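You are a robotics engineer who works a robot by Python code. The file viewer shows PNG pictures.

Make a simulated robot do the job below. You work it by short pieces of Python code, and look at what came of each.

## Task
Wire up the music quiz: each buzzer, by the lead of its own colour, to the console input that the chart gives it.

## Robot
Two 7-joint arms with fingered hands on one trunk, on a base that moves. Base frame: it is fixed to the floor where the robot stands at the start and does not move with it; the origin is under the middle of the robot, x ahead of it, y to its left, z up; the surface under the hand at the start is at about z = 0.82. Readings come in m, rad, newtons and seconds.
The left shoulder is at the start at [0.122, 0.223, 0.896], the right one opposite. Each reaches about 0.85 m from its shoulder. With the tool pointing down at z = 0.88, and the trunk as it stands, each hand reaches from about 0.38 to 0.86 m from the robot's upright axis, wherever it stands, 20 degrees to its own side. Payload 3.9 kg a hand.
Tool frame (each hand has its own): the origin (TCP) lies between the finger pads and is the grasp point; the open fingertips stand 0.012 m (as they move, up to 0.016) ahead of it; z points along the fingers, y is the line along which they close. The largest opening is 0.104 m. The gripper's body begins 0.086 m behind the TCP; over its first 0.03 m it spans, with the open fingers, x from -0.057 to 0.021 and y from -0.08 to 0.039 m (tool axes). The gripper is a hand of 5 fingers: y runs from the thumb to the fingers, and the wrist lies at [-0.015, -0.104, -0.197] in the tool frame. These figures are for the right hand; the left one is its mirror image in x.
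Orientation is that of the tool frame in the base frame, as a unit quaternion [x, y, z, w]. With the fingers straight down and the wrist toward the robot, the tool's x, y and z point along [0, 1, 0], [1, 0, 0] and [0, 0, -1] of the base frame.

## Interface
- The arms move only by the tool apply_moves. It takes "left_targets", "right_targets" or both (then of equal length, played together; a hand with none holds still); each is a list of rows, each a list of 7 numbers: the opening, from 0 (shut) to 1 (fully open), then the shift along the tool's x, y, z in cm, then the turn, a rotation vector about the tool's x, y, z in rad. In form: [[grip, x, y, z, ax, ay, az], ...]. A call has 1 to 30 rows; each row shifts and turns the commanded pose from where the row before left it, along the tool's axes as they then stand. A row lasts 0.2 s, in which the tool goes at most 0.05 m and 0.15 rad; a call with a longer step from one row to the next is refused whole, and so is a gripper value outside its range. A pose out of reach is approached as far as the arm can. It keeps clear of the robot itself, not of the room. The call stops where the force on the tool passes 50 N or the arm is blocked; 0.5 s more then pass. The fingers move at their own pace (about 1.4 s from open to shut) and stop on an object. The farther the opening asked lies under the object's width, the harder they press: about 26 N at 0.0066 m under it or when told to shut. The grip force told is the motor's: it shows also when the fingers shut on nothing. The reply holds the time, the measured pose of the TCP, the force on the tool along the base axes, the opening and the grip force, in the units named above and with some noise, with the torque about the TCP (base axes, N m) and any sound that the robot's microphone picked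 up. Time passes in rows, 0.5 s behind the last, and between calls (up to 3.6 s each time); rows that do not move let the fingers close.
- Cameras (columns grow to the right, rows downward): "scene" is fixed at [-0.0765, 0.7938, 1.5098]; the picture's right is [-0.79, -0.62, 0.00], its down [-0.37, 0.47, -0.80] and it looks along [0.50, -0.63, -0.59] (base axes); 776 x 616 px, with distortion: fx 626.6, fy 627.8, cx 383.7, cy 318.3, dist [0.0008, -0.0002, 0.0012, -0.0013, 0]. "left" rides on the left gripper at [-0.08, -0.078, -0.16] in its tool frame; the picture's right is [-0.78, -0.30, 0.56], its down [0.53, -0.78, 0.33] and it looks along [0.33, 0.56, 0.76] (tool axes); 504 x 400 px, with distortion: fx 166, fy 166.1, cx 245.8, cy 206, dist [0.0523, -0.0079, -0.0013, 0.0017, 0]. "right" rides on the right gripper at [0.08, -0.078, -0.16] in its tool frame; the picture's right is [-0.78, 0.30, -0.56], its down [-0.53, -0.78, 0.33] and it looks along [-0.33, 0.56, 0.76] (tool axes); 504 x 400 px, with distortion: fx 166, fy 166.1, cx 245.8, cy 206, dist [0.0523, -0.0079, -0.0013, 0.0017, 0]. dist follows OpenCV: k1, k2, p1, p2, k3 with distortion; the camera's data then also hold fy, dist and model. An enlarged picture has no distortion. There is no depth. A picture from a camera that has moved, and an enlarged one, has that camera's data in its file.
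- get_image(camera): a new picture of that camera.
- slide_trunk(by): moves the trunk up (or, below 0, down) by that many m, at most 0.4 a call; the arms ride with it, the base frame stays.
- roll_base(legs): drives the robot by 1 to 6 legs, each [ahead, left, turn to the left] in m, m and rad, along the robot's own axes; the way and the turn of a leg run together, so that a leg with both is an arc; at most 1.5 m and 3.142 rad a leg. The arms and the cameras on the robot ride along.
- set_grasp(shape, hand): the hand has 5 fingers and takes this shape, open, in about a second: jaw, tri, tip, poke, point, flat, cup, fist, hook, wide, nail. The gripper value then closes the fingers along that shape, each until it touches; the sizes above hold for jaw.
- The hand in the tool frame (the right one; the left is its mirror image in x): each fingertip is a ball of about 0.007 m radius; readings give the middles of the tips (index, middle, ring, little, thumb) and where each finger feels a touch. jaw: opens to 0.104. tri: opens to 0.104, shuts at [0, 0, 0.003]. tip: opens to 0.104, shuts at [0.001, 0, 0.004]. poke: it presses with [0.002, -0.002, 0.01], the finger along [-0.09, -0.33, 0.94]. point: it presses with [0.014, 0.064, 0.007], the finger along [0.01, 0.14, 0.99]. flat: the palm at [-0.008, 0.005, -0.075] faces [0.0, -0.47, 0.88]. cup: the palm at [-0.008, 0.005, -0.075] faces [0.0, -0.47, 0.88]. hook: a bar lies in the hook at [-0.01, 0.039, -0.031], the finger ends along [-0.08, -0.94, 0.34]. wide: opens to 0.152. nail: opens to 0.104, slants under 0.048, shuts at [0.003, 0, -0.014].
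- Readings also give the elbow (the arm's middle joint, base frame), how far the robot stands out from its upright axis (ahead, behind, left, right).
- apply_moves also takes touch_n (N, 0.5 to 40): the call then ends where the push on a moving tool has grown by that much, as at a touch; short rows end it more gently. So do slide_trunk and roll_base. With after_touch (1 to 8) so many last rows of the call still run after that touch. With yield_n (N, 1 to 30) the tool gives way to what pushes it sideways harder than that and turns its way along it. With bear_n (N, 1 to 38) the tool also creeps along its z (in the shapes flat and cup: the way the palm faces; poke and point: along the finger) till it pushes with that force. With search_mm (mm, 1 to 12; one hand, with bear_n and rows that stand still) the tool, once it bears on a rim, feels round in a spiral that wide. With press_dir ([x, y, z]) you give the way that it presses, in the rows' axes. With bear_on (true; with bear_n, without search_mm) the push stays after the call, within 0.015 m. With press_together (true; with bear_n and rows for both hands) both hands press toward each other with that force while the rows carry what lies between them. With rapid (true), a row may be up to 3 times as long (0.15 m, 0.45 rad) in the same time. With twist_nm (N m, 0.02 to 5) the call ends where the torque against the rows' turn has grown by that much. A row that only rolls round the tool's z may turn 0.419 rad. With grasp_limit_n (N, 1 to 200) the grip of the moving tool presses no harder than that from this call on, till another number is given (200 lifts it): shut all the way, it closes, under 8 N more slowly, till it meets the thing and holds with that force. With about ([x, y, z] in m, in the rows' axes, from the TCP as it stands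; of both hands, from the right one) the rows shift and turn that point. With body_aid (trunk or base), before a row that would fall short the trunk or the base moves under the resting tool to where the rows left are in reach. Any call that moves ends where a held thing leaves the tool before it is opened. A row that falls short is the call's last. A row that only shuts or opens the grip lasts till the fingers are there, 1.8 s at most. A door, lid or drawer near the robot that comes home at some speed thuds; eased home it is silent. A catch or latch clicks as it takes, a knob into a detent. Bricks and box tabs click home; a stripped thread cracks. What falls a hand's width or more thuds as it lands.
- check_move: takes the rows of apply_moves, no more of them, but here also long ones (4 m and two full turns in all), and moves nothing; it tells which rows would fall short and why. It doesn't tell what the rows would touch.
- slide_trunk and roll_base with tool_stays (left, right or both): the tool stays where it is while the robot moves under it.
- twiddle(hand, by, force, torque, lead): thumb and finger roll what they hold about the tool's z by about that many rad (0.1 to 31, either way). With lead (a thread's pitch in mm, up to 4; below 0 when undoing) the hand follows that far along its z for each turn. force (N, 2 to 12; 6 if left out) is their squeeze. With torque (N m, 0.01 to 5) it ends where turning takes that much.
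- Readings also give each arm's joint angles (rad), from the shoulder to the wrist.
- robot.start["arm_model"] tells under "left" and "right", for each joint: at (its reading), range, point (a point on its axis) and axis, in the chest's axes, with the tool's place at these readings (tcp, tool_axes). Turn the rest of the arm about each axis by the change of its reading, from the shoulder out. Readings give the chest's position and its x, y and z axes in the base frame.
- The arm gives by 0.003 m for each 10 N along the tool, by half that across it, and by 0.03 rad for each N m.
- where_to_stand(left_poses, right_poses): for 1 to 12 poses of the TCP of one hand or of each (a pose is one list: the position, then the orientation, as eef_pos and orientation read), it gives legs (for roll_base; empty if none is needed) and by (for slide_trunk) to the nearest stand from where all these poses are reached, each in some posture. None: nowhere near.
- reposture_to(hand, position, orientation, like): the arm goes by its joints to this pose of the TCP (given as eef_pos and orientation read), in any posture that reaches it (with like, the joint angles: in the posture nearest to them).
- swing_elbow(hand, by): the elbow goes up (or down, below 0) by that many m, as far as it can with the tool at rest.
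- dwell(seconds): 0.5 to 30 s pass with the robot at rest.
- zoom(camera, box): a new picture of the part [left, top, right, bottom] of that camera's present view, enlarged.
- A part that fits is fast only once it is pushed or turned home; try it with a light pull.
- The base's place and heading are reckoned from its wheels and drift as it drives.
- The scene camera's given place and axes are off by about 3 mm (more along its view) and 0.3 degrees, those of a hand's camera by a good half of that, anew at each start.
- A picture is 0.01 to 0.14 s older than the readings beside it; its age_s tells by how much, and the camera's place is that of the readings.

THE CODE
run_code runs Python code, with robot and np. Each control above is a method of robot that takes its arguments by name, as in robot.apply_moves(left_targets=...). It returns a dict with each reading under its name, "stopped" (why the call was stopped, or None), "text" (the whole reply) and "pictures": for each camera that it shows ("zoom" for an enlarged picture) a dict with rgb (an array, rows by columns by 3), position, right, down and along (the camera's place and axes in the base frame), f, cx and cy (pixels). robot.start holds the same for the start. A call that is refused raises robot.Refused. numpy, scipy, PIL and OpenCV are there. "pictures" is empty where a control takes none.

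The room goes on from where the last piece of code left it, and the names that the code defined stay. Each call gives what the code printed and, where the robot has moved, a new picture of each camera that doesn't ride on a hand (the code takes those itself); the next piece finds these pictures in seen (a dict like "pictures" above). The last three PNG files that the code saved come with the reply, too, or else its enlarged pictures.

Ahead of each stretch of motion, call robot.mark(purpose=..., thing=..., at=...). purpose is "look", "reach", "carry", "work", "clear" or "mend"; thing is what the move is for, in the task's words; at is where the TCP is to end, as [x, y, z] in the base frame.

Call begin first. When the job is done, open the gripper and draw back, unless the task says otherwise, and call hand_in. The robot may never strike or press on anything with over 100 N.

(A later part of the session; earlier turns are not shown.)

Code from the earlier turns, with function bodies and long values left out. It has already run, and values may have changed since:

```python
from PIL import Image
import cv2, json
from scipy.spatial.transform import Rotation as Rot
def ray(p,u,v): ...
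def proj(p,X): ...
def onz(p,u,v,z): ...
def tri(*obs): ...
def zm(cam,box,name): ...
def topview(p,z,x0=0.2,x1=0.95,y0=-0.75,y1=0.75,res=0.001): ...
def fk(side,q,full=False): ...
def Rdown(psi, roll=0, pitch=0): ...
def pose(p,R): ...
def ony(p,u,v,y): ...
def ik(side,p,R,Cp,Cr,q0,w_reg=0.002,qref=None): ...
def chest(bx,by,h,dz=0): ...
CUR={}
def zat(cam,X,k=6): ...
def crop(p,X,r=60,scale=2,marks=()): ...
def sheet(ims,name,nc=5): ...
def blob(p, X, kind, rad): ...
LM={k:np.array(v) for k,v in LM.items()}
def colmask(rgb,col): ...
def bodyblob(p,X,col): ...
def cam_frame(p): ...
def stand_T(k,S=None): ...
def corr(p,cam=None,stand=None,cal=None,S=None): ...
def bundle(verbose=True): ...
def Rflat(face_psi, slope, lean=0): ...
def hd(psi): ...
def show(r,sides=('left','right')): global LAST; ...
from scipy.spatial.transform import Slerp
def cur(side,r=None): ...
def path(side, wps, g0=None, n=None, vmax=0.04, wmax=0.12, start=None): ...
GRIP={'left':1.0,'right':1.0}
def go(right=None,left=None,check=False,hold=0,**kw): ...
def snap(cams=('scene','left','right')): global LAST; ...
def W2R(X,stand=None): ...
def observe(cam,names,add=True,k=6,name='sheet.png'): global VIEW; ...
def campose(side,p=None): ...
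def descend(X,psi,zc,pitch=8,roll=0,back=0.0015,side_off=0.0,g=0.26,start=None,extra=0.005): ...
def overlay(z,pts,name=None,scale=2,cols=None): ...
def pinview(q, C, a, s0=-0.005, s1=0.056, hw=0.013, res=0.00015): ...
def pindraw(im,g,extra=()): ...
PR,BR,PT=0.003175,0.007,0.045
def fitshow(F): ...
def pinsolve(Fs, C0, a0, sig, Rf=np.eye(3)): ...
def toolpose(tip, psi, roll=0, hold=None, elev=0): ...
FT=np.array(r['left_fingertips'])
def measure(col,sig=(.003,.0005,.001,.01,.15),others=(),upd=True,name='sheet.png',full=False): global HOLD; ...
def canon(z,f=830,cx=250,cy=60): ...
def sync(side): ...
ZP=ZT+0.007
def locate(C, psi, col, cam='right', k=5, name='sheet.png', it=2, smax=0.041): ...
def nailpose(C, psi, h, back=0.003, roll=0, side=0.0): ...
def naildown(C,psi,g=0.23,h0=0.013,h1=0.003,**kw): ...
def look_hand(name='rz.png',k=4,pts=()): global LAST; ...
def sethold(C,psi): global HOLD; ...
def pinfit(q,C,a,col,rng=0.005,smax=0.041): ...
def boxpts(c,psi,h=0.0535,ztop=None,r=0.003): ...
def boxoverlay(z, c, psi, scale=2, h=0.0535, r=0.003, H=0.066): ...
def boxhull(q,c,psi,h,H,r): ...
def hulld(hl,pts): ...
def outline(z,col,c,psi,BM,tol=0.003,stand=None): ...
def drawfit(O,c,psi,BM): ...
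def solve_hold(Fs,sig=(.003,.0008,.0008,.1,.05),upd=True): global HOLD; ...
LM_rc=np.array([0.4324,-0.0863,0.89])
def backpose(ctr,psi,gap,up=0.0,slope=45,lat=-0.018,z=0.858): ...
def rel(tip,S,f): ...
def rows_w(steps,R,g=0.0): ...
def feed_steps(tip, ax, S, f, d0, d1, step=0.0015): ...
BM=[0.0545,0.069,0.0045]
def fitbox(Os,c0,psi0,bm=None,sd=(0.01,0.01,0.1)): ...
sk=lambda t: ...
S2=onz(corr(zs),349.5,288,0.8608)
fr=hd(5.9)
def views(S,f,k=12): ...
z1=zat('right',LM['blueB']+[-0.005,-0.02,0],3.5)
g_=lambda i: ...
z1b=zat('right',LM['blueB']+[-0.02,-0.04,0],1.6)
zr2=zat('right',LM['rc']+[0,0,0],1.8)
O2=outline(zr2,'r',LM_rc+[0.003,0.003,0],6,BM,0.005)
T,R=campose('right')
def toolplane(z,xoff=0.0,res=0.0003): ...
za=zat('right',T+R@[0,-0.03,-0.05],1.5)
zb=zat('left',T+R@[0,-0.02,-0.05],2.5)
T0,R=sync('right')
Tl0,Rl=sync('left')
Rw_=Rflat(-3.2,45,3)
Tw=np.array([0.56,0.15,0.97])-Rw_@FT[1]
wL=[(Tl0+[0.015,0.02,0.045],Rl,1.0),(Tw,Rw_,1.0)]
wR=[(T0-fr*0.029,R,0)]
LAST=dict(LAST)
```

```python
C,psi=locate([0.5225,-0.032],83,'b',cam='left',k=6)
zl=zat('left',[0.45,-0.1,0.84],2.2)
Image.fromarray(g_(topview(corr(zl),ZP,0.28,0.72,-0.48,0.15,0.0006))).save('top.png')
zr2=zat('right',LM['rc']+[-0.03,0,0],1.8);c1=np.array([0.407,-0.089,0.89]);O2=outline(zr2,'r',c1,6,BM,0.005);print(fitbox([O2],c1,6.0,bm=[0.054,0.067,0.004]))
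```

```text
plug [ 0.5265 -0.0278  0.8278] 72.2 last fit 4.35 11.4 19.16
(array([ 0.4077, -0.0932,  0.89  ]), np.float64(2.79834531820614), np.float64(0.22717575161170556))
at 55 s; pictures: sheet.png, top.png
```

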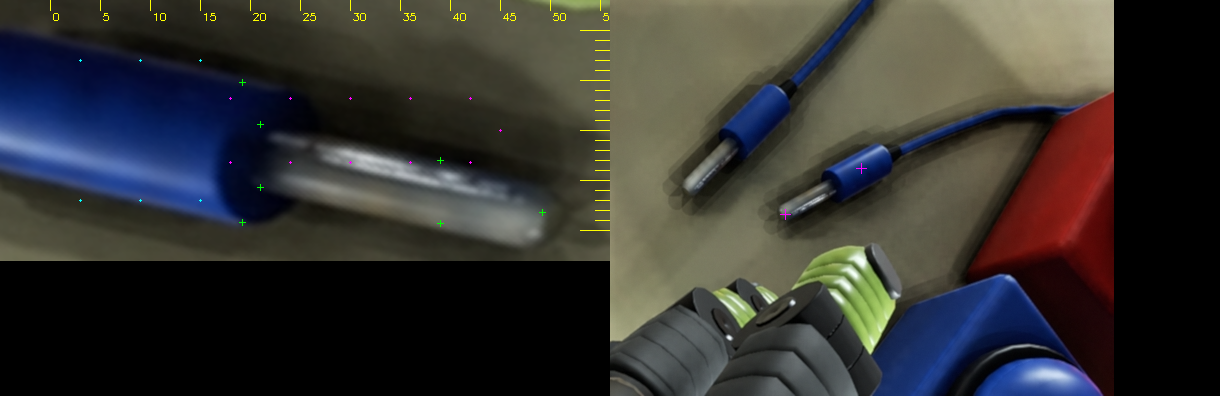

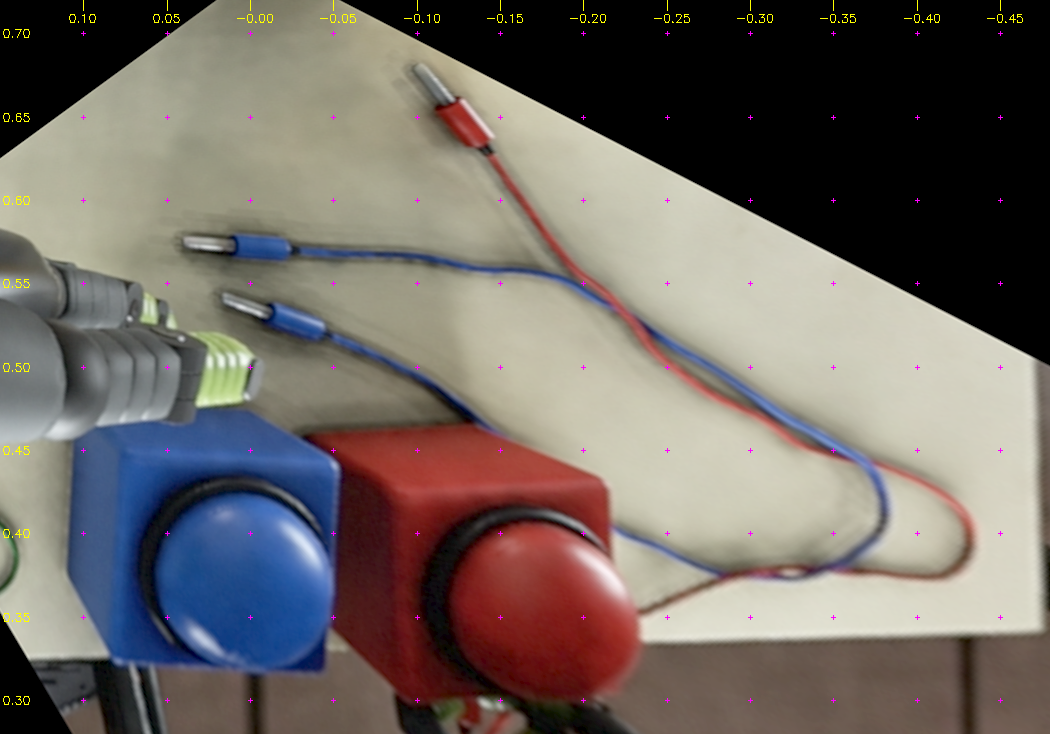

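```python
T0,R=sync('right')
robot.mark(purpose='clear',thing='red lead',at=[float(x) for x in T0+[-0.01,0,0.05]])
r=show(robot.apply_moves(right_targets=[[0.3,0,0,0,0,0,0]]),('right',));GRIP['right']=0.3
LAST=dict(LAST);T0,R=sync('right')
C=np.array([0.528,-0.028,ZP]);pa,Ra=nailpose(C,73,0.06)
wR=[(T0+[-0.004,0,0.03],R,0.3),(np.array([0.345,-0.085,0.94]),Rdown(22),0.28),(np.array([0.47,-0.05,0.95]),Rdown(58),0.24),(pa+[0,0,0.045],Ra,0.22),(pa,Ra,0.22)]
c=go(right=wR,check=True,vmax=0.035)
if c['text'].startswith('every'):
    robot.mark(purpose='reach',thing='blue lead',at=[float(x) for x in nailpose(C,73,0.007)[0]])
    r=go(right=wR,vmax=0.035,hold=1);LAST=dict(LAST);sync('right');snap()
    C,psi=locate(C,71,'b')
    sheet([CUR['right']['rgb'],zat('left',[0.34,-0.1,0.86],5)['rgb']],'both.png',2)
```

```text
t 56.8 stopped: None
right [ 0.3289 -0.097   0.848 ] x [ 0.991  0.132 -0.008] z [-0.008  0.001 -1.   ] F [-0.7, -0.5, -0.1] T [0.01, 0.01, -0.02] w 0.0323 gf 0.0 q [2.086, 0.161, -2.005, 2.136, -1.328, 1.705, 0.131] el [0.354, -0.2581, 1.1872]
left_mean force: [0.14, -0.05, 0.21] | right_mean force: [0.89, 0.02, 0.11] | right joints allow a turn about the tool's z of: [3.316, -1.047] | robot x, y, heading: [-0.003, -0.0027, 0.004] | chest position: [0.0119, 0.0012, 1.0803]
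15 rows: every row is in reach
right fingertips at the last pose, as now bent (base frame): [[0.55, -0.039, 0.881], [0.521, -0.042, 0.915], [0.513, -0.056, 0.922], [0.509, -0.066, 0.929], [0.505, -0.025, 0.882]]
t 60.3 stopped: None
right [ 0.5288 -0.0324  0.8665] x [0.292 0.956 0.002] z [ 0.002  0.001 -1.   ] F [0.2, 0.1, -0.6] T [0.0, 0.01, 0.0] w 0.0224 gf 0.1 q [2.075, 0.255, -2.047, 1.792, -1.95, 1.293, -1.215] el [0.3513, -0.2878, 1.1855]
right joints allow a turn about the tool's z of: [4.887, -1.222] | robot x, y, heading: [-0.003, -0.0027, 0.004] | chest position: [0.0111, 0.0007, 1.0825]
plug [ 0.5259 -0.0266  0.8278] 69.0 last fit -0.05 -0.29 15.0
at 60 s; pictures: scene, sheet.png, both.png
```

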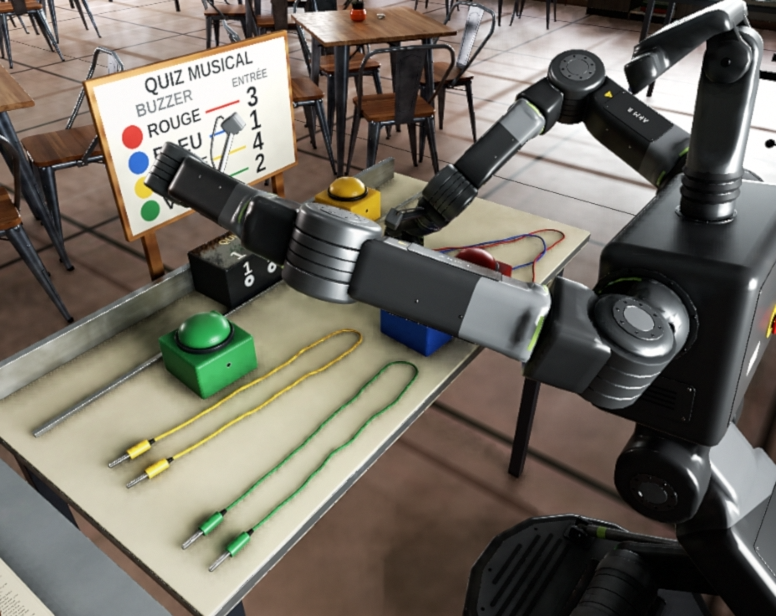

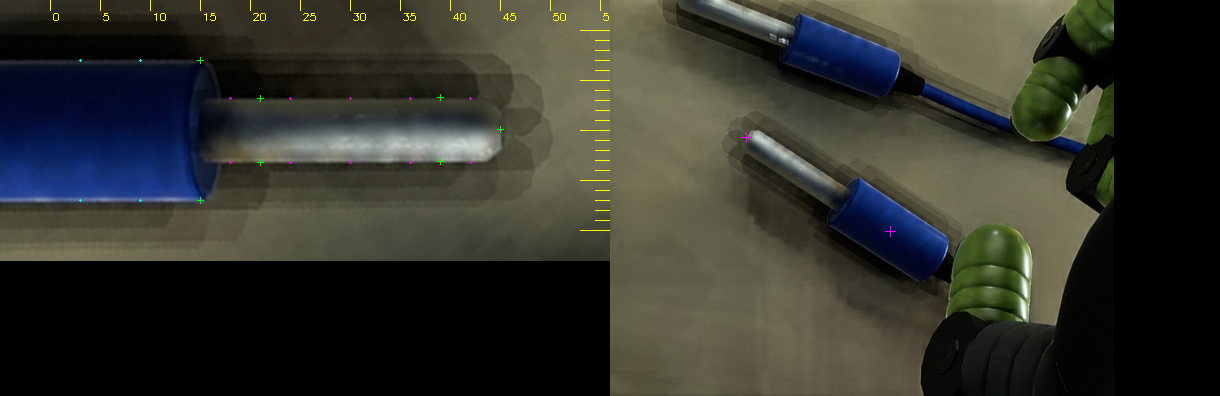

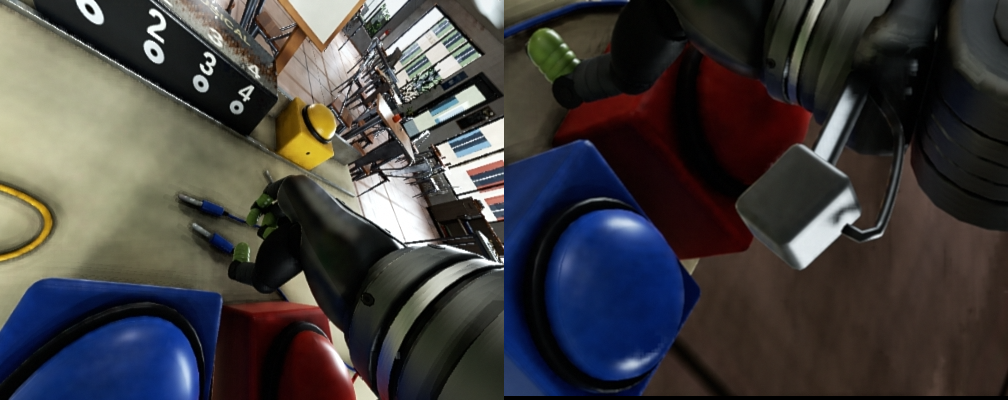

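```python
o=observe('right',['c1','c2','c3','c4','ys'],add=True,k=5,name='obs.png')
r=naildown(C,70,g=0.22)
zc=r['right_eef_pos'][2]
if r['stopped'] and abs(zc-0.8135)<0.003:
    r=show(robot.apply_moves(right_targets=[[0.0,0,0,0,0,0,0]]*3,grasp_limit_n=5,bear_n=3),('right',));GRIP['right']=0.0
z=look_hand(pts=[C,C+hd(psi)*PT])
C,psi=locate(C,psi,'b',name=None);sethold(C,psi)
```

```text
right c1 off mm [ 0.27 -1.46]
right c2 off mm [ 0.74 -1.03]
right c3 off mm [ 1.04 -0.57]
right c4 off mm [ 1.28 -0.38]
right ys off mm [ 1.53 -0.17]
aim [ 0.5245 -0.032   0.8195]
t 64.7 stopped: stopped in row 15 (right hand): the force on the tool changed by as much as was asked; the commanded pose now lies on the row's line, as far along as the tool got
right [ 0.5249 -0.0341  0.8125] x [ 0.341  0.94  -0.007] z [ 0.    -0.007 -1.   ] F [-0.4, 0.3, 1.1] T [0.0, -0.04, 0.01] w 0.0225 gf 0.1 q [1.937, 0.225, -2.056, 1.766, -2.063, 1.34, -1.119] el [0.3658, -0.2797, 1.1415]
right_touch: [[0.0062, 0.014, -0.0066], -, -, -, -] | right joints allow a turn about the tool's z of: [4.887, -1.222] | robot x, y, heading: [-0.003, -0.0027, 0.004] | chest position: [0.011, 0.0008, 1.0825] | stopped in row 15 (right hand): the force on the tool changed by as much as was asked; the commanded pose now lies on the row's line, as far along as the tool got
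t 66.5 stopped: None
right [ 0.524  -0.0331  0.8123] x [ 0.341  0.94  -0.006] z [ 0.003 -0.008 -1.   ] F [-1.1, 1.0, 3.5] T [0.0, -0.02, 0.0] w 0.0104 gf 4.7 q [1.937, 0.225, -2.056, 1.766, -2.068, 1.339, -1.117] el [0.3658, -0.2797, 1.1415]
left_mean force: [0.25, 0.02, 0.24] | right_mean force: [0.13, -0.25, 2.38] | right_touch: [[0.0047, 0.0096, -0.0116], -, -, -, [0.0026, -0.0072, -0.0145]] | right joints allow a turn about the tool's z of: [4.887, -1.222] | robot x, y, heading: [-0.003, -0.0027, 0.004] | chest position: [0.0108, 0.0009, 1.0825]
tcp by camera [ 0.5237 -0.0325  0.8123] tips [0.0025, 0.0107, -0.0133] [0.0032, -0.0137, -0.0146]
plug [ 0.5243 -0.0251  0.8278] 69.5 last fit -0.0 -0.11 14.94
hold (array([ 0.0071, -0.0018, -0.0155]), array([ 0.9999,  0.0109, -0.0014])) tip [ 0.0521 -0.0014 -0.0155]
at 66 s; pictures: scene, obs.png, rz.png
```

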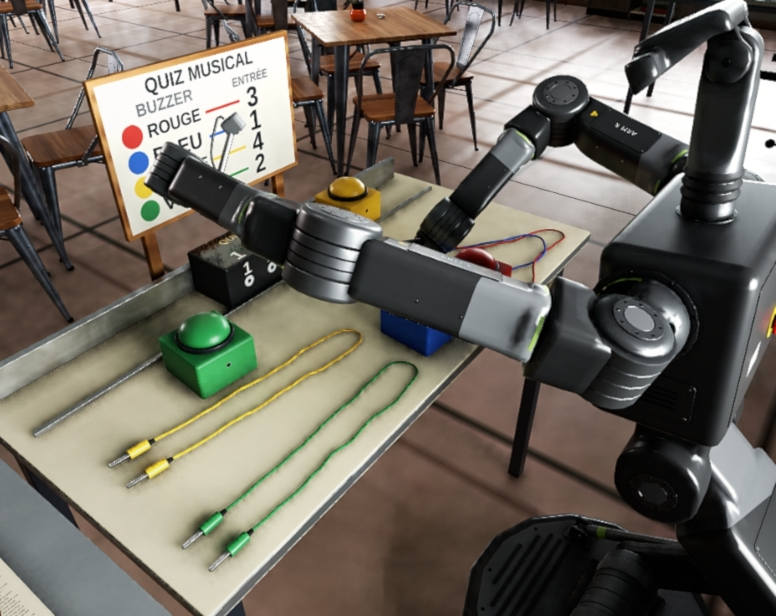

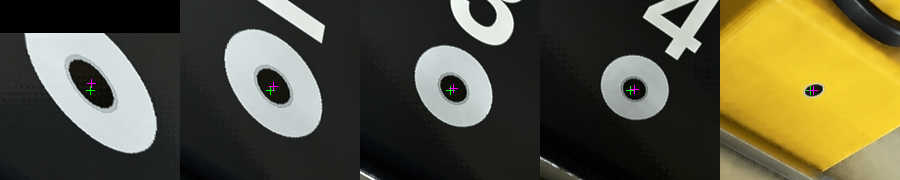

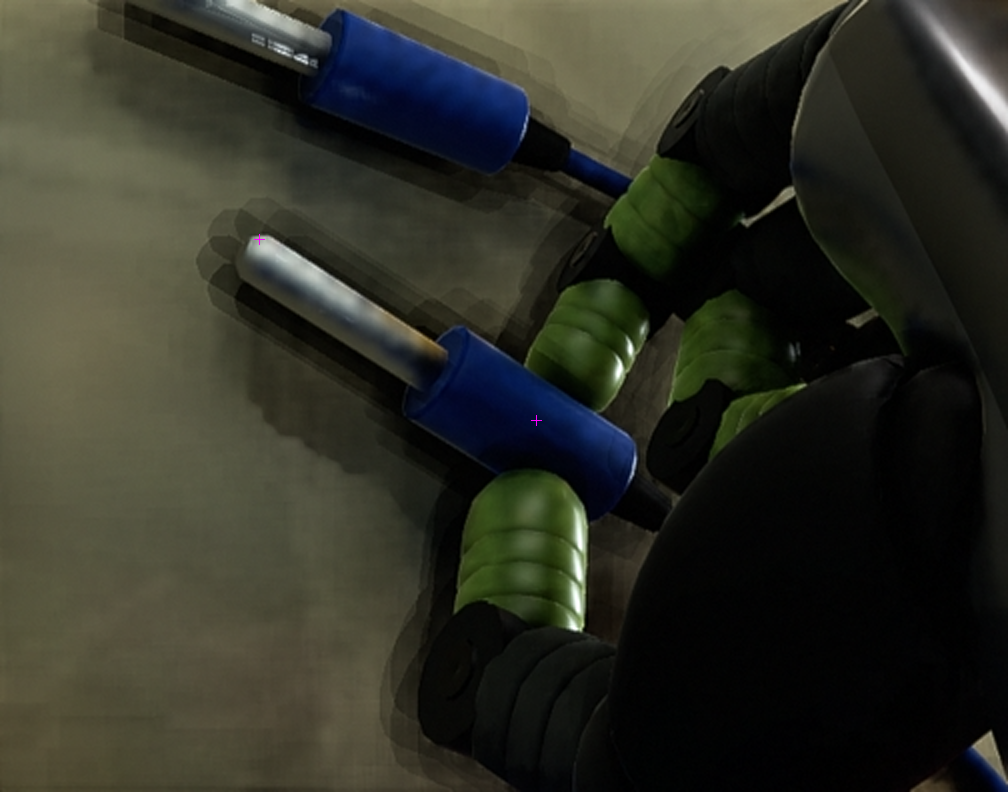

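```python
FT=np.array(LAST['left_fingertips']);print(FT)
ZS=0.8613
fb=hd(-3.3);SB=np.array([0.3657,0.0548,ZS]);BC=np.array([0.42,0.052,0.89])
def carry_rows(wps,lift=0.024,**kw):
    T,R=cur('right');return [[0,0,0,-0.8,0,0,0]]*3,(T-R[:,2]*lift,R)
T,R=sync('right');Tl,Rl=sync('left')
Tp,Rp=toolpose(SB-fb*0.045,-3.3,0)
wR=[(T+[0,0,0.02],R,0),(T+[-0.005,0.005,0.075],R,0),(np.array([0.49,-0.015,0.925]),Rdown(60),0),(np.array([0.39,-0.005,0.93]),Rdown(30),0),(np.array([0.29,0.03,0.905]),Rdown(5),0),(Tp,Rp,0)]
Tb,Rb=backpose(BC,-3.3,0.015,0.03,slope=35,z=0.86)
wL=[(Tl+[-0.01,0.005,-0.02],Slerp([0,1],Rot.from_matrix([Rl,Rb]))(0.7).as_matrix(),1.0),(Tb,Rb,1.0)]
print(Tp,Tb);go(right=wR,left=wL,check=True,vmax=0.022,wmax=0.09);
```

```text
[[-0.0119  0.0971 -0.0255]
 [ 0.0113  0.106  -0.019 ]
 [ 0.0335  0.0983 -0.0236]
 [ 0.055   0.0755 -0.0352]
 [-0.0414  0.057  -0.0471]]
[0.2686 0.0585 0.8458] [0.4384 0.1166 0.9497]
25 rows: every row is in reach
left fingertips at the last pose, as now bent (base frame): [[0.497, 0.044, 0.916], [0.496, 0.047, 0.891], [0.498, 0.068, 0.878], [0.501, 0.101, 0.875], [0.501, 0.063, 0.966]]
right fingertips at the last pose, as now bent (base frame): [[0.272, 0.047, 0.861], [0.261, 0.063, 0.902], [0.245, 0.067, 0.909], [0.234, 0.068, 0.915], [0.273, 0.072, 0.862]]
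at 66 s; pictures: scene
```

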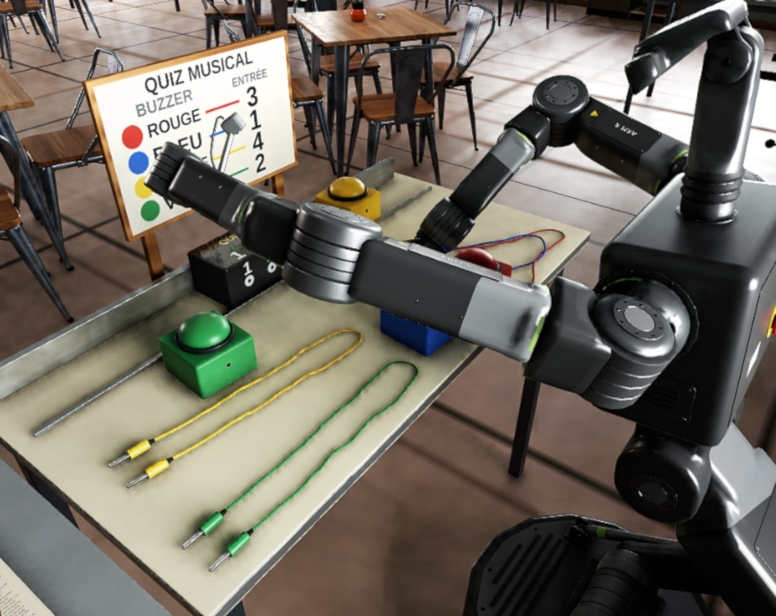

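```python
Tp,Rp=toolpose(SB-fb*0.052,-3.3,0);wR[-1]=(Tp,Rp,0)
c=go(right=wR,left=wL,check=True,vmax=0.022,wmax=0.09)
if c['text'].startswith('every'):
    robot.mark(purpose='carry',thing='blue lead',at=[float(x) for x in toolpose(SB,-3.3,0)[0]])
    r=go(right=wR,left=wL,vmax=0.022,wmax=0.09,grasp_limit_n=6.5,hold=1)
    LAST=dict(LAST);print(r['right_fingertips'],sync('right')[0],sync('left')[0])
    Fs=measure('b',sig=(.003,.0008,.0008,.1,.05),upd=False,others=('left','scene'))
    sheet([CUR['right']['rgb'],CUR['left']['rgb']],'both.png',2)
```

```text
25 rows: every row is in reach
left fingertips at the last pose, as now bent (base frame): [[0.497, 0.044, 0.916], [0.496, 0.047, 0.891], [0.498, 0.068, 0.878], [0.501, 0.101, 0.875], [0.501, 0.063, 0.966]]
right fingertips at the last pose, as now bent (base frame): [[0.264, 0.047, 0.861], [0.253, 0.063, 0.902], [0.238, 0.067, 0.909], [0.227, 0.068, 0.915], [0.265, 0.072, 0.862]]
t 72.3 stopped: None
right [0.2614 0.0605 0.8464] x [ 0.999 -0.044 -0.008] z [-0.008  0.002 -1.   ] F [0.3, -0.7, 0.5] T [0.04, -0.01, 0.01] w 0.0089 gf 6.7 q [1.803, -0.274, -1.731, 1.744, -1.204, 1.937, 0.503] el [0.3564, -0.1129, 1.1021]
left [0.4368 0.1161 0.9494] x [ 0.028  0.575 -0.818] z [-0.924 -0.298 -0.242] F [0.5, -0.4, -0.5] T [0.01, -0.02, 0.01] w 0.0001 gf 0.1 q [1.613, 0.674, -1.527, 1.262, 2.541, -1.59, 0.267] el [0.3187, 0.4114, 1.0526]
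right_touch: [[0.0032, 0.0056, -0.014], -, -, -, [0.004, -0.0079, -0.0151]] | left joints allow a turn about the tool's z of: [1.222, -1.571] | right joints allow a turn about the tool's z of: [2.793, -3.316] | robot x, y, heading: [-0.003, -0.0027, 0.004] | chest position: [0.0111, 0.0035, 1.0824]
[[0.0037, 0.0105, -0.014], [-0.009, -0.0021, -0.0589], [-0.0247, -0.0041, -0.0658], [-0.0366, -0.0051, -0.0704], [0.0032, -0.0137, -0.0146]] [0.2618 0.0586 0.8448] [0.4376 0.1162 0.9486]
right t0 0.45 k 1.09 sb 15.99 n(tool) [-0.01  0.88 -0.47]
left t0 -0.95 k 0.57 sb 13.91 n(tool) [-0.01  0.87 -0.49]
scene t0 -1.0 k -4.24 sb nan n(tool) [-0.01  0.67 -0.74]
hold [ 0.0081 -0.0019 -0.0154] [ 0.9995  0.0312 -0.0027] tip(tool) [ 0.0531 -0.0005 -0.0155] tip(world) [0.3149 0.0567 0.8601] axis [ 0.9971 -0.0756 -0.0042]
at 74 s; pictures: scene, sheet.png, both.png
```

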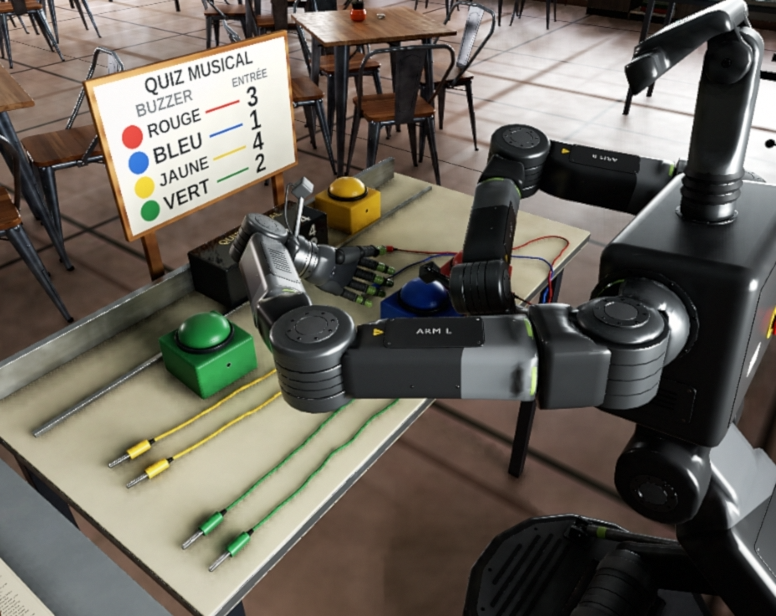

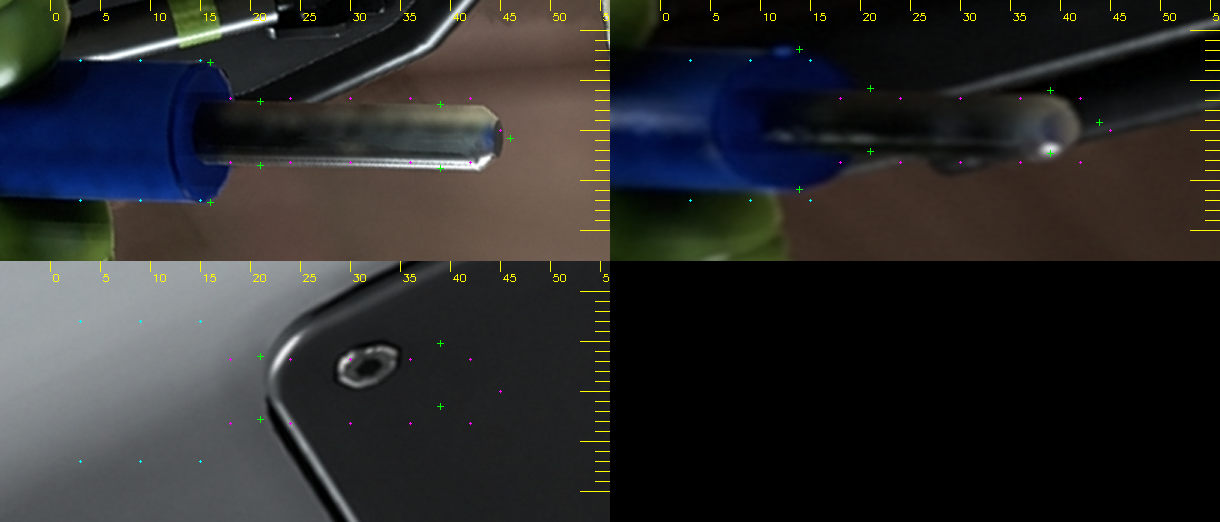

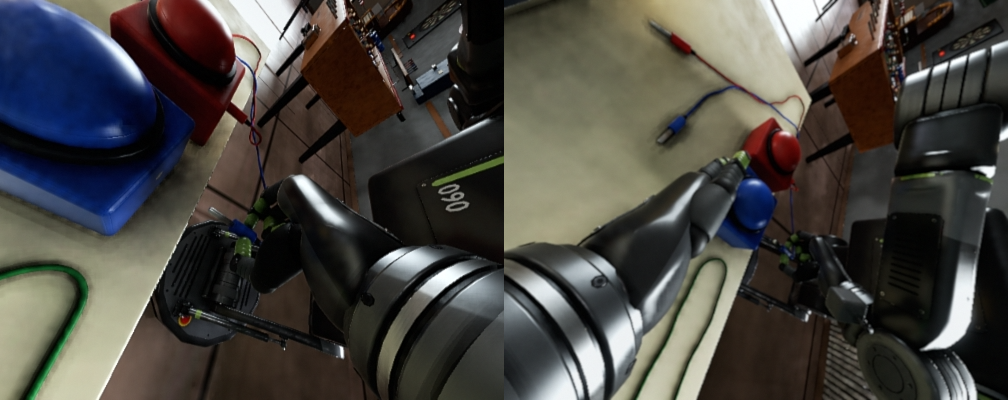

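```python
z1=zat('right',SB,8);z2=zat('right',[0.345,-0.095,0.861],6);z3=zat('scene',[0.36,-0.2,0.8],4)
gg=lambda i,p=0.5:(255*(i/255.)**p).astype(np.uint8)
lb=np.cross([0,0,1],fb)
ring=[SB+0.0044*(np.cos(t)*lb+np.sin(t)*np.array([0,0,1])) for t in np.arange(4)*np.pi/2]
sheet([gg(overlay(z1,[],None,1.5)),gg(overlay(z2,[],None,1.5))],'sheet.png',2);Image.fromarray(gg(z3['rgb'],0.7)).save('sz.png')
print(proj(corr(z1),SB)*1.5,proj(corr(z1),np.array(ring))*1.5,z1['position'])
```

```text
[378.431  308.0097] [[341.7792 349.3567]
 [388.6886 279.7838]
 [413.8615 268.0404]
 [368.6349 334.9657]] [0.3464 0.1329 1.0043]
at 74 s; pictures: sheet.png, sz.png
```

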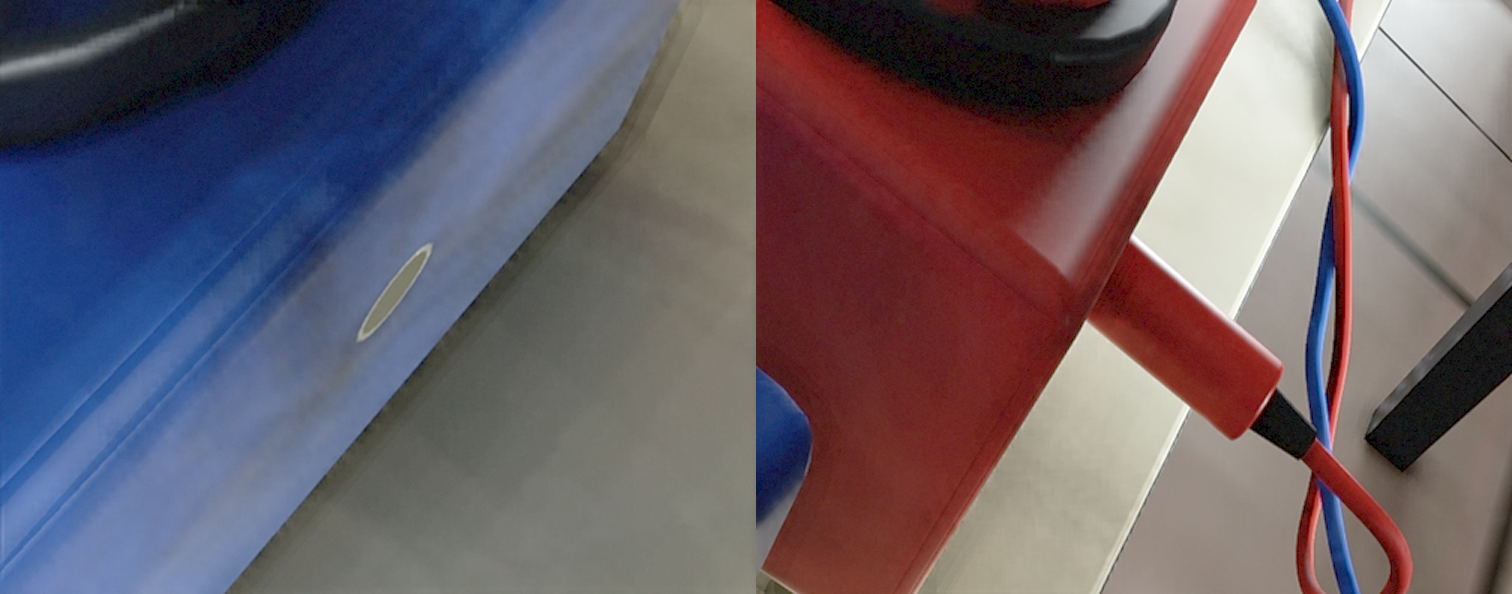

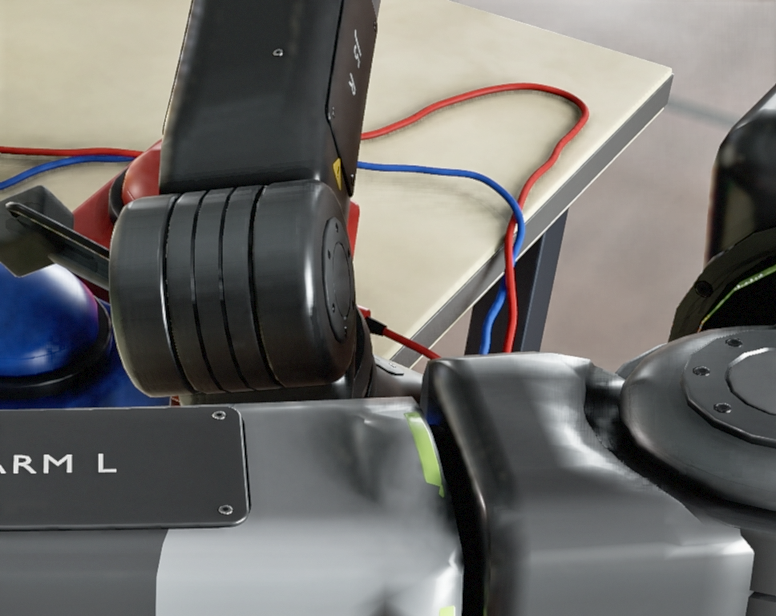

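```python
q=corr(z1);uv=(np.array([395,292.5])+0.5)/1.5-0.5
Sz=onz(q,*uv,ZS);o_,d_=ray(q,*uv);Sf=o_+d_*((SB-o_)@fb)/(d_@fb);print(Sz,Sf,rel(Sz,SB,fb)*1e3)
Fs[0]['sb']=0.0153
tip,ax=solve_hold(Fs[:1],sig=(.003,.0006,.0005,.1,.02))
zb=zat('right',[0.39,0.05,0.88],1.6);O=outline(zb,'b',BC,-3.3,[0.054,0.067,0.004],0.004);bb=fitbox([O],BC,-3.3,bm=[0.054,0.067,0.004]);print(bb,len(O['pts']))
Image.fromarray(drawfit(O,bb[0],bb[1],[0.054,0.067,0.004])).save('rz.png')
print(rel(tip,Sz,fb)*1e3)
```

```text
[0.3655 0.053  0.8613] [0.3656 0.0526 0.8606] [-0.1169 -1.8232  0.    ]
hold [ 0.0074 -0.0019 -0.0155] [ 0.9995  0.0314 -0.0018] tip(tool) [ 0.0524 -0.0005 -0.0155] tip(world) [0.3143 0.0568 0.8601] yaw,elev [-4.3 -0.3]
(array([0.4203, 0.0499, 0.89  ]), np.float64(-3.1945316158842534), np.float64(0.0854117317489515)) 68
[-51.3466   0.8339  -1.226 ]
at 74 s; pictures: rz.png
```

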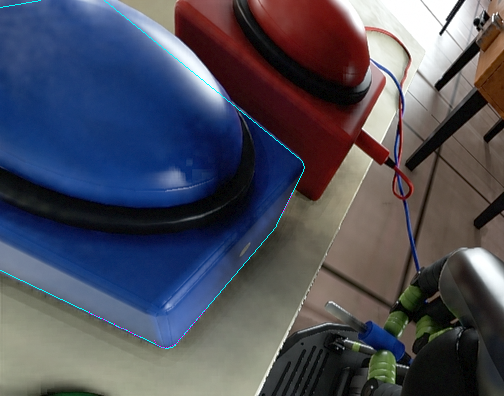

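```python
BM=[0.054,0.067,0.004];BH=0.054
SB2=np.array([0.3657,0.0527,0.8608]);fb=hd(-3.2);BC=np.array([0.4203,0.0505,0.89])
T,R=sync('right');Tl,Rl=sync('left')
Tp=T+(SB2-fb*0.005-tip)
Tb1,Rb=backpose(BC,-3.2,0.008,0.005,slope=35,z=0.86);Tb2,_=backpose(BC,-3.2,0.0005,0.0,slope=35,z=0.86)
r=go(right=[(Tp,R,0)],left=[(Tb1,Rb,1.0),(Tb2,Rb,1.0)],vmax=0.012,wmax=0.05,hold=2)
LAST=dict(LAST);print(r['right_fingertips'],sync('right')[0]-Tp,sync('left')[0]-Tb2)
def boxaim(col,c0,psi0,sig=(.003,.0006,.0005,.1,.02)):
    Fs=measure(col,sig=sig,upd=False);tip,ax=solve_hold(Fs[:1],sig=sig)
    zb=zat('right',W2R(np.r_[c0[:2],0.88]-hd(psi0)*0.02),1.6);O=outline(zb,col,c0,psi0,BM,0.004);bb=fitbox([O],c0,psi0,bm=BM)
    S=np.r_[(bb[0]-hd(bb[1])*BM[0])[:2],0.8608];print('box',bb,len(O['pts']),'socket',S,'tip rel',(rel(tip,S,hd(bb[1]))*1e3).round(1))
    sheet([fitshow(Fs[0]),drawfit(O,bb[0],bb[1],BM)],'sheet.png',2);return tip,ax,S,bb
tip,ax,S,bb=boxaim('b',BC,-3.2)
```

```text
t 75.3 stopped: None
right [0.3078 0.0544 0.848 ] x [ 0.999 -0.046 -0.008] z [-0.008  0.002 -1.   ] F [-0.5, -0.4, -0.5] T [0.0, 0.02, 0.0] w 0.0088 gf 6.4 q [1.812, -0.22, -1.749, 1.658, -1.262, 1.965, 0.354] el [0.3626, -0.1318, 1.1083]
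left [0.423  0.0974 0.9213] x [ 0.034  0.569 -0.822] z [-0.923 -0.298 -0.244] F [0.2, 0.0, -0.3] T [-0.04, -0.01, 0.02] w 0.0001 gf 0.0 q [1.553, 0.679, -1.527, 1.337, 2.51, -1.503, 0.262] el [0.3129, 0.4131, 1.034]
left_mean force: [-0.1, -0.29, 0.15] | right_mean force: [-0.15, 0.01, -0.48] | right_touch: [[0.0021, 0.0052, -0.014], -, -, -, [0.0036, -0.0087, -0.0138]] | left joints allow a turn about the tool's z of: [1.396, -1.745] | right joints allow a turn about the tool's z of: [3.665, -3.142] | robot x, y, heading: [-0.003, -0.0027, 0.004] | chest position: [0.0112, 0.0034, 1.0824]
[[0.0044, 0.0094, -0.0152], [-0.009, -0.0021, -0.0589], [-0.0247, -0.0041, -0.0658], [-0.0366, -0.0051, -0.0704], [0.0032, -0.0137, -0.0146]] [-0.0013 -0.0001  0.0019] [0.0026 0.0008 0.0012]
right t0 -1.05 k -0.11 sb 15.61 n(tool) [-0.03  0.88 -0.47]
hold [ 0.0081 -0.0026 -0.0152] [ 0.9997  0.0228 -0.0014] tip(tool) [ 0.0531 -0.0016 -0.0152] tip(world) [0.3602 0.0539 0.8624] axis [ 0.9978 -0.0663 -0.0053]
hold [ 0.0081 -0.0026 -0.0152] [ 0.9997  0.0228 -0.0014] tip(tool) [ 0.0531 -0.0016 -0.0152] tip(world) [0.3602 0.0539 0.8624] yaw,elev [-3.8 -0.3]
box (array([0.419 , 0.0511, 0.89  ]), np.float64(-3.0579890331889685), np.float64(0.20401715724231717)) 142 socket [0.3651 0.054  0.8608] tip rel [-4.8 -0.4  1.6]
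at 75 s; pictures: scene, sheet.png
```

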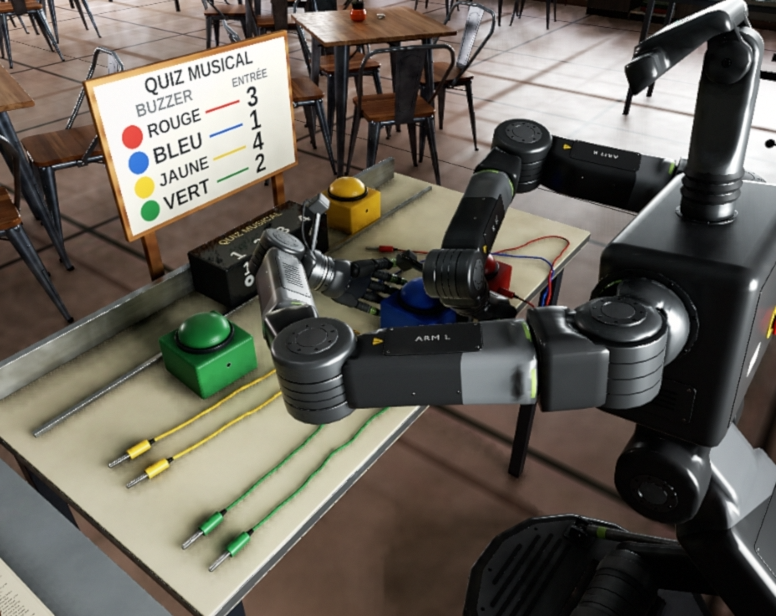

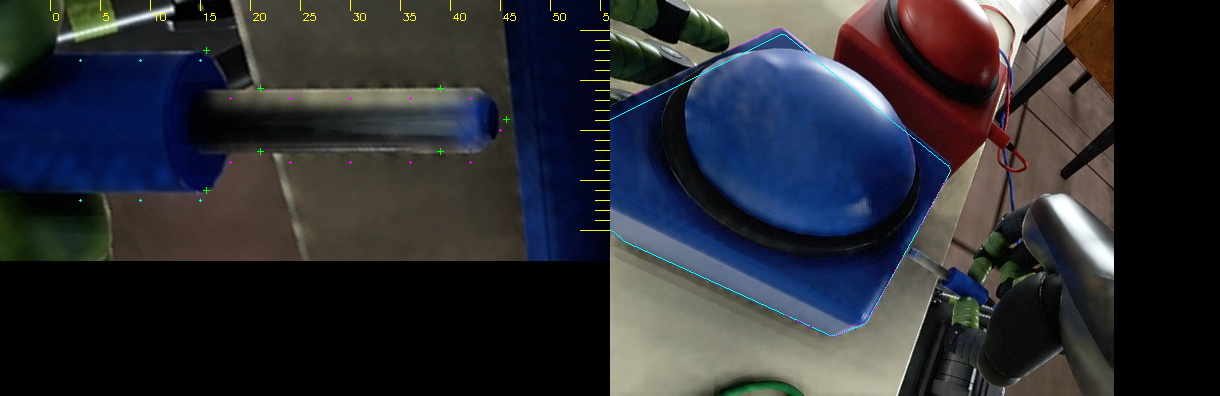

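```python
T,R=sync('right');lb=np.cross([0,0,1],fb)
robot.mark(purpose='work',thing='blue lead',at=[float(x) for x in T+fb*0.035])
st=[lb*0.0004+np.array([0,0,-0.0013])+fb*0.001,fb*0.001]+[fb*0.001]*7+[fb*0.002]*6
r=show(robot.apply_moves(right_targets=rows_w(st,R),touch_n=3))
LAST=dict(LAST);print(r['right_fingertips'],rel(sync('right')[0],T,fb)*1e3)
zs,zr=views(SB2,fb)
```

```text
t 77.5 stopped: stopped in row 9 (right hand): the force on the tool changed by as much as was asked; the commanded pose now lies on the row's line, as far along as the tool got
left [0.4232 0.0974 0.9212] x [ 0.035  0.571 -0.82 ] z [-0.923 -0.296 -0.246] F [0.1, -0.2, 0.4] T [0.01, 0.01, 0.03] w 0.0001 gf 0.0 q [1.553, 0.677, -1.527, 1.337, 2.51, -1.503, 0.262] el [0.3129, 0.4131, 1.034]
right [0.3153 0.0551 0.8455] x [ 0.999 -0.046 -0.006] z [-0.006  0.002 -1.   ] F [-0.5, -0.4, -0.5] T [-0.01, -0.02, -0.02] w 0.0088 gf 6.4 q [1.81, -0.218, -1.756, 1.639, -1.274, 1.967, 0.33] el [0.3594, -0.1329, 1.1059]
right_touch: [[0.0033, 0.0053, -0.0143], -, -, -, [0.0036, -0.007, -0.015]] | right joints allow a turn about the tool's z of: [2.967, -3.142] | robot x, y, heading: [-0.003, -0.0027, 0.004] | chest position: [0.0111, 0.0034, 1.0824] | stopped in row 9 (right hand): the force on the tool changed by as much as was asked; the commanded pose now lies on the row's line, as far along as the tool got
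[[0.0044, 0.0094, -0.0152], [-0.009, -0.0021, -0.0589], [-0.0247, -0.0041, -0.0658], [-0.0366, -0.0051, -0.0704], [0.0032, -0.0137, -0.0146]] [ 7.9997  1.1657 -1.2364]
at 78 s; pictures: scene, views.png
```

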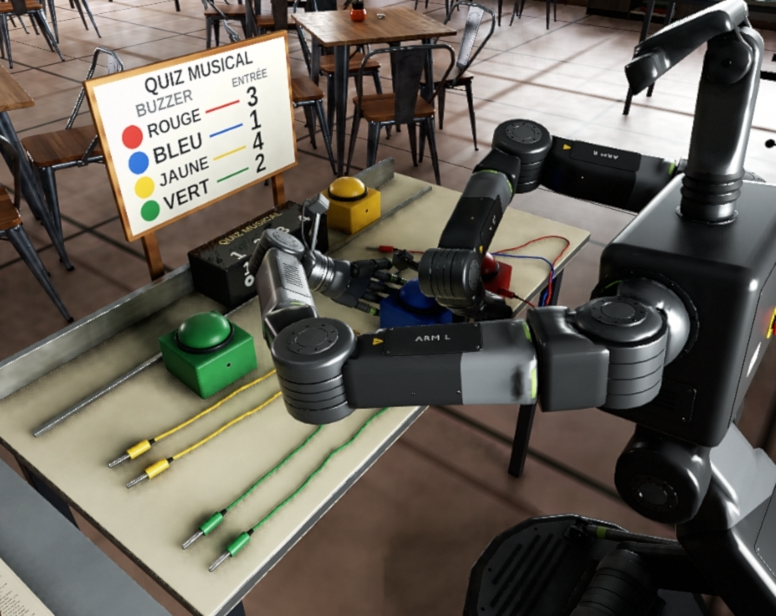

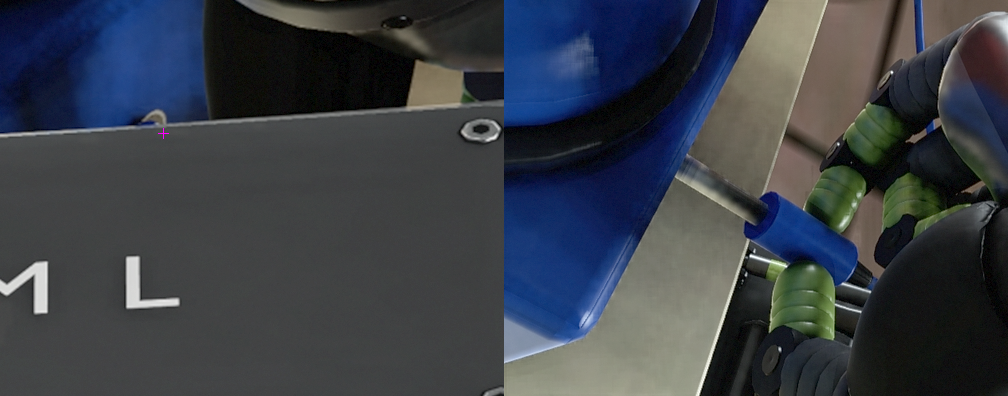

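```python
tip,ax,S,bb=boxaim('b',BC,-3.2)
zs=zat('scene',SB2,40);q=corr(zs)
im=gg(zs['rgb'],0.6).copy()
def circ(im,q,c,f,r,col,n=48):
    l=np.cross([0,0,1],f);l/=np.linalg.norm(l);u=np.cross(f,l)
    for a,b in proj(q,np.array([c+r*(np.cos(t)*l+np.sin(t)*u) for t in np.arange(n)*2*np.pi/n])): cv2.circle(im,(int(round(a)),int(round(b))),1,col,-1)
Ssc=LM['bs']+fb*0.0015
circ(im,q,Ssc,fb,0.0044,(255,255,0));circ(im,q,tip,ax,0.0017,(255,0,255),24);circ(im,q,tip-ax*0.002,ax,PR,(255,0,255))
Image.fromarray(im).save('sz.png');print(zs['f'],proj(q,Ssc),proj(q,Ssc+np.array([fb*0.001,lb*0.001,[0,0,0.001]]))-proj(q,Ssc))
```

```text
right t0 -0.85 k -0.8 sb 14.45 n(tool) [-0.02  0.88 -0.47]
hold [ 0.0076 -0.0029 -0.0151] [ 1.      0.0046 -0.0011] tip(tool) [ 0.0526 -0.0027 -0.0151] tip(world) [0.3678 0.0557 0.861 ] axis [ 0.9988 -0.0493 -0.0053]
hold [ 0.0076 -0.0029 -0.0151] [ 1.      0.0046 -0.0011] tip(tool) [ 0.0526 -0.0027 -0.0151] tip(world) [0.3678 0.0557 0.861 ] yaw,elev [-2.8 -0.3]
box (array([0.4213, 0.0511, 0.89  ]), np.float64(-3.4996335388261848), np.float64(0.12902405029514138)) 105 socket [0.3674 0.0544 0.8608] tip rel [0.3 1.4 0.2]
9619.3 [359.7547 278.7004] [[-7.1616 -3.5661]
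 [-5.3552  4.0387]
 [ 0.5464 -7.1069]]
at 78 s; pictures: sheet.png, sz.png
```

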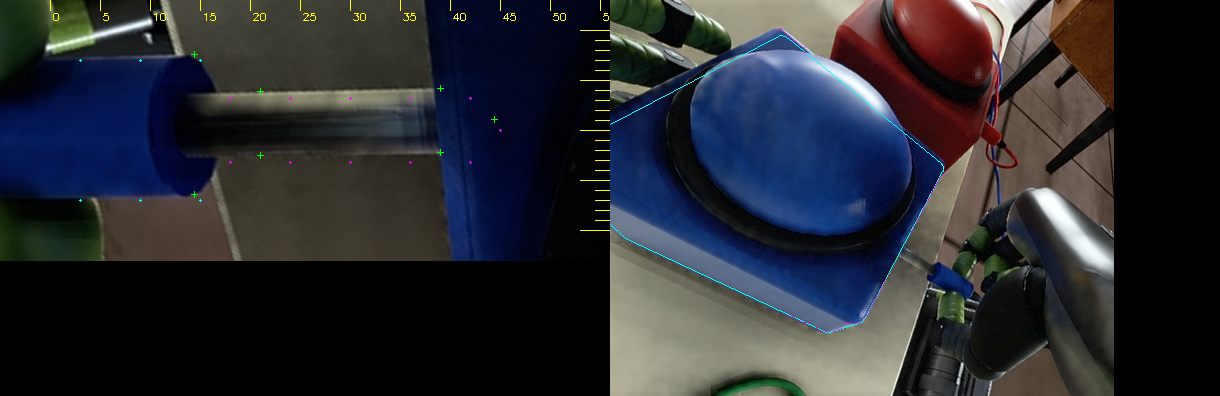

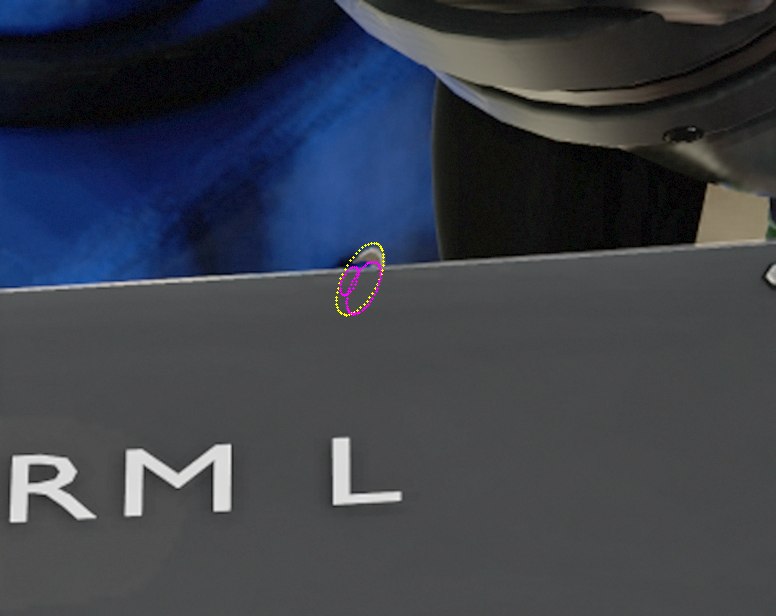

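```python
u0,v0=325,230;k=9
sub=gg(zs['rgb'],0.55)[v0:v0+60,u0:u0+75];A=cv2.resize(sub,None,fx=k,fy=k,interpolation=cv2.INTER_CUBIC);B_=A.copy()
q2=dict(q);q2.update(f=q['f']*k,cx=(q['cx']-u0+0.5)*k-0.5,cy=(q['cy']-v0+0.5)*k-0.5)
circ(B_,q2,Ssc,fb,0.0044,(255,255,0));circ(B_,q2,tip,ax,0.0017,(255,0,255),24);circ(B_,q2,tip-ax*0.002,ax,PR,(255,0,255))
sheet([A,B_],'sz.png',2)
```

```text
at 78 s; pictures: sz.png
```

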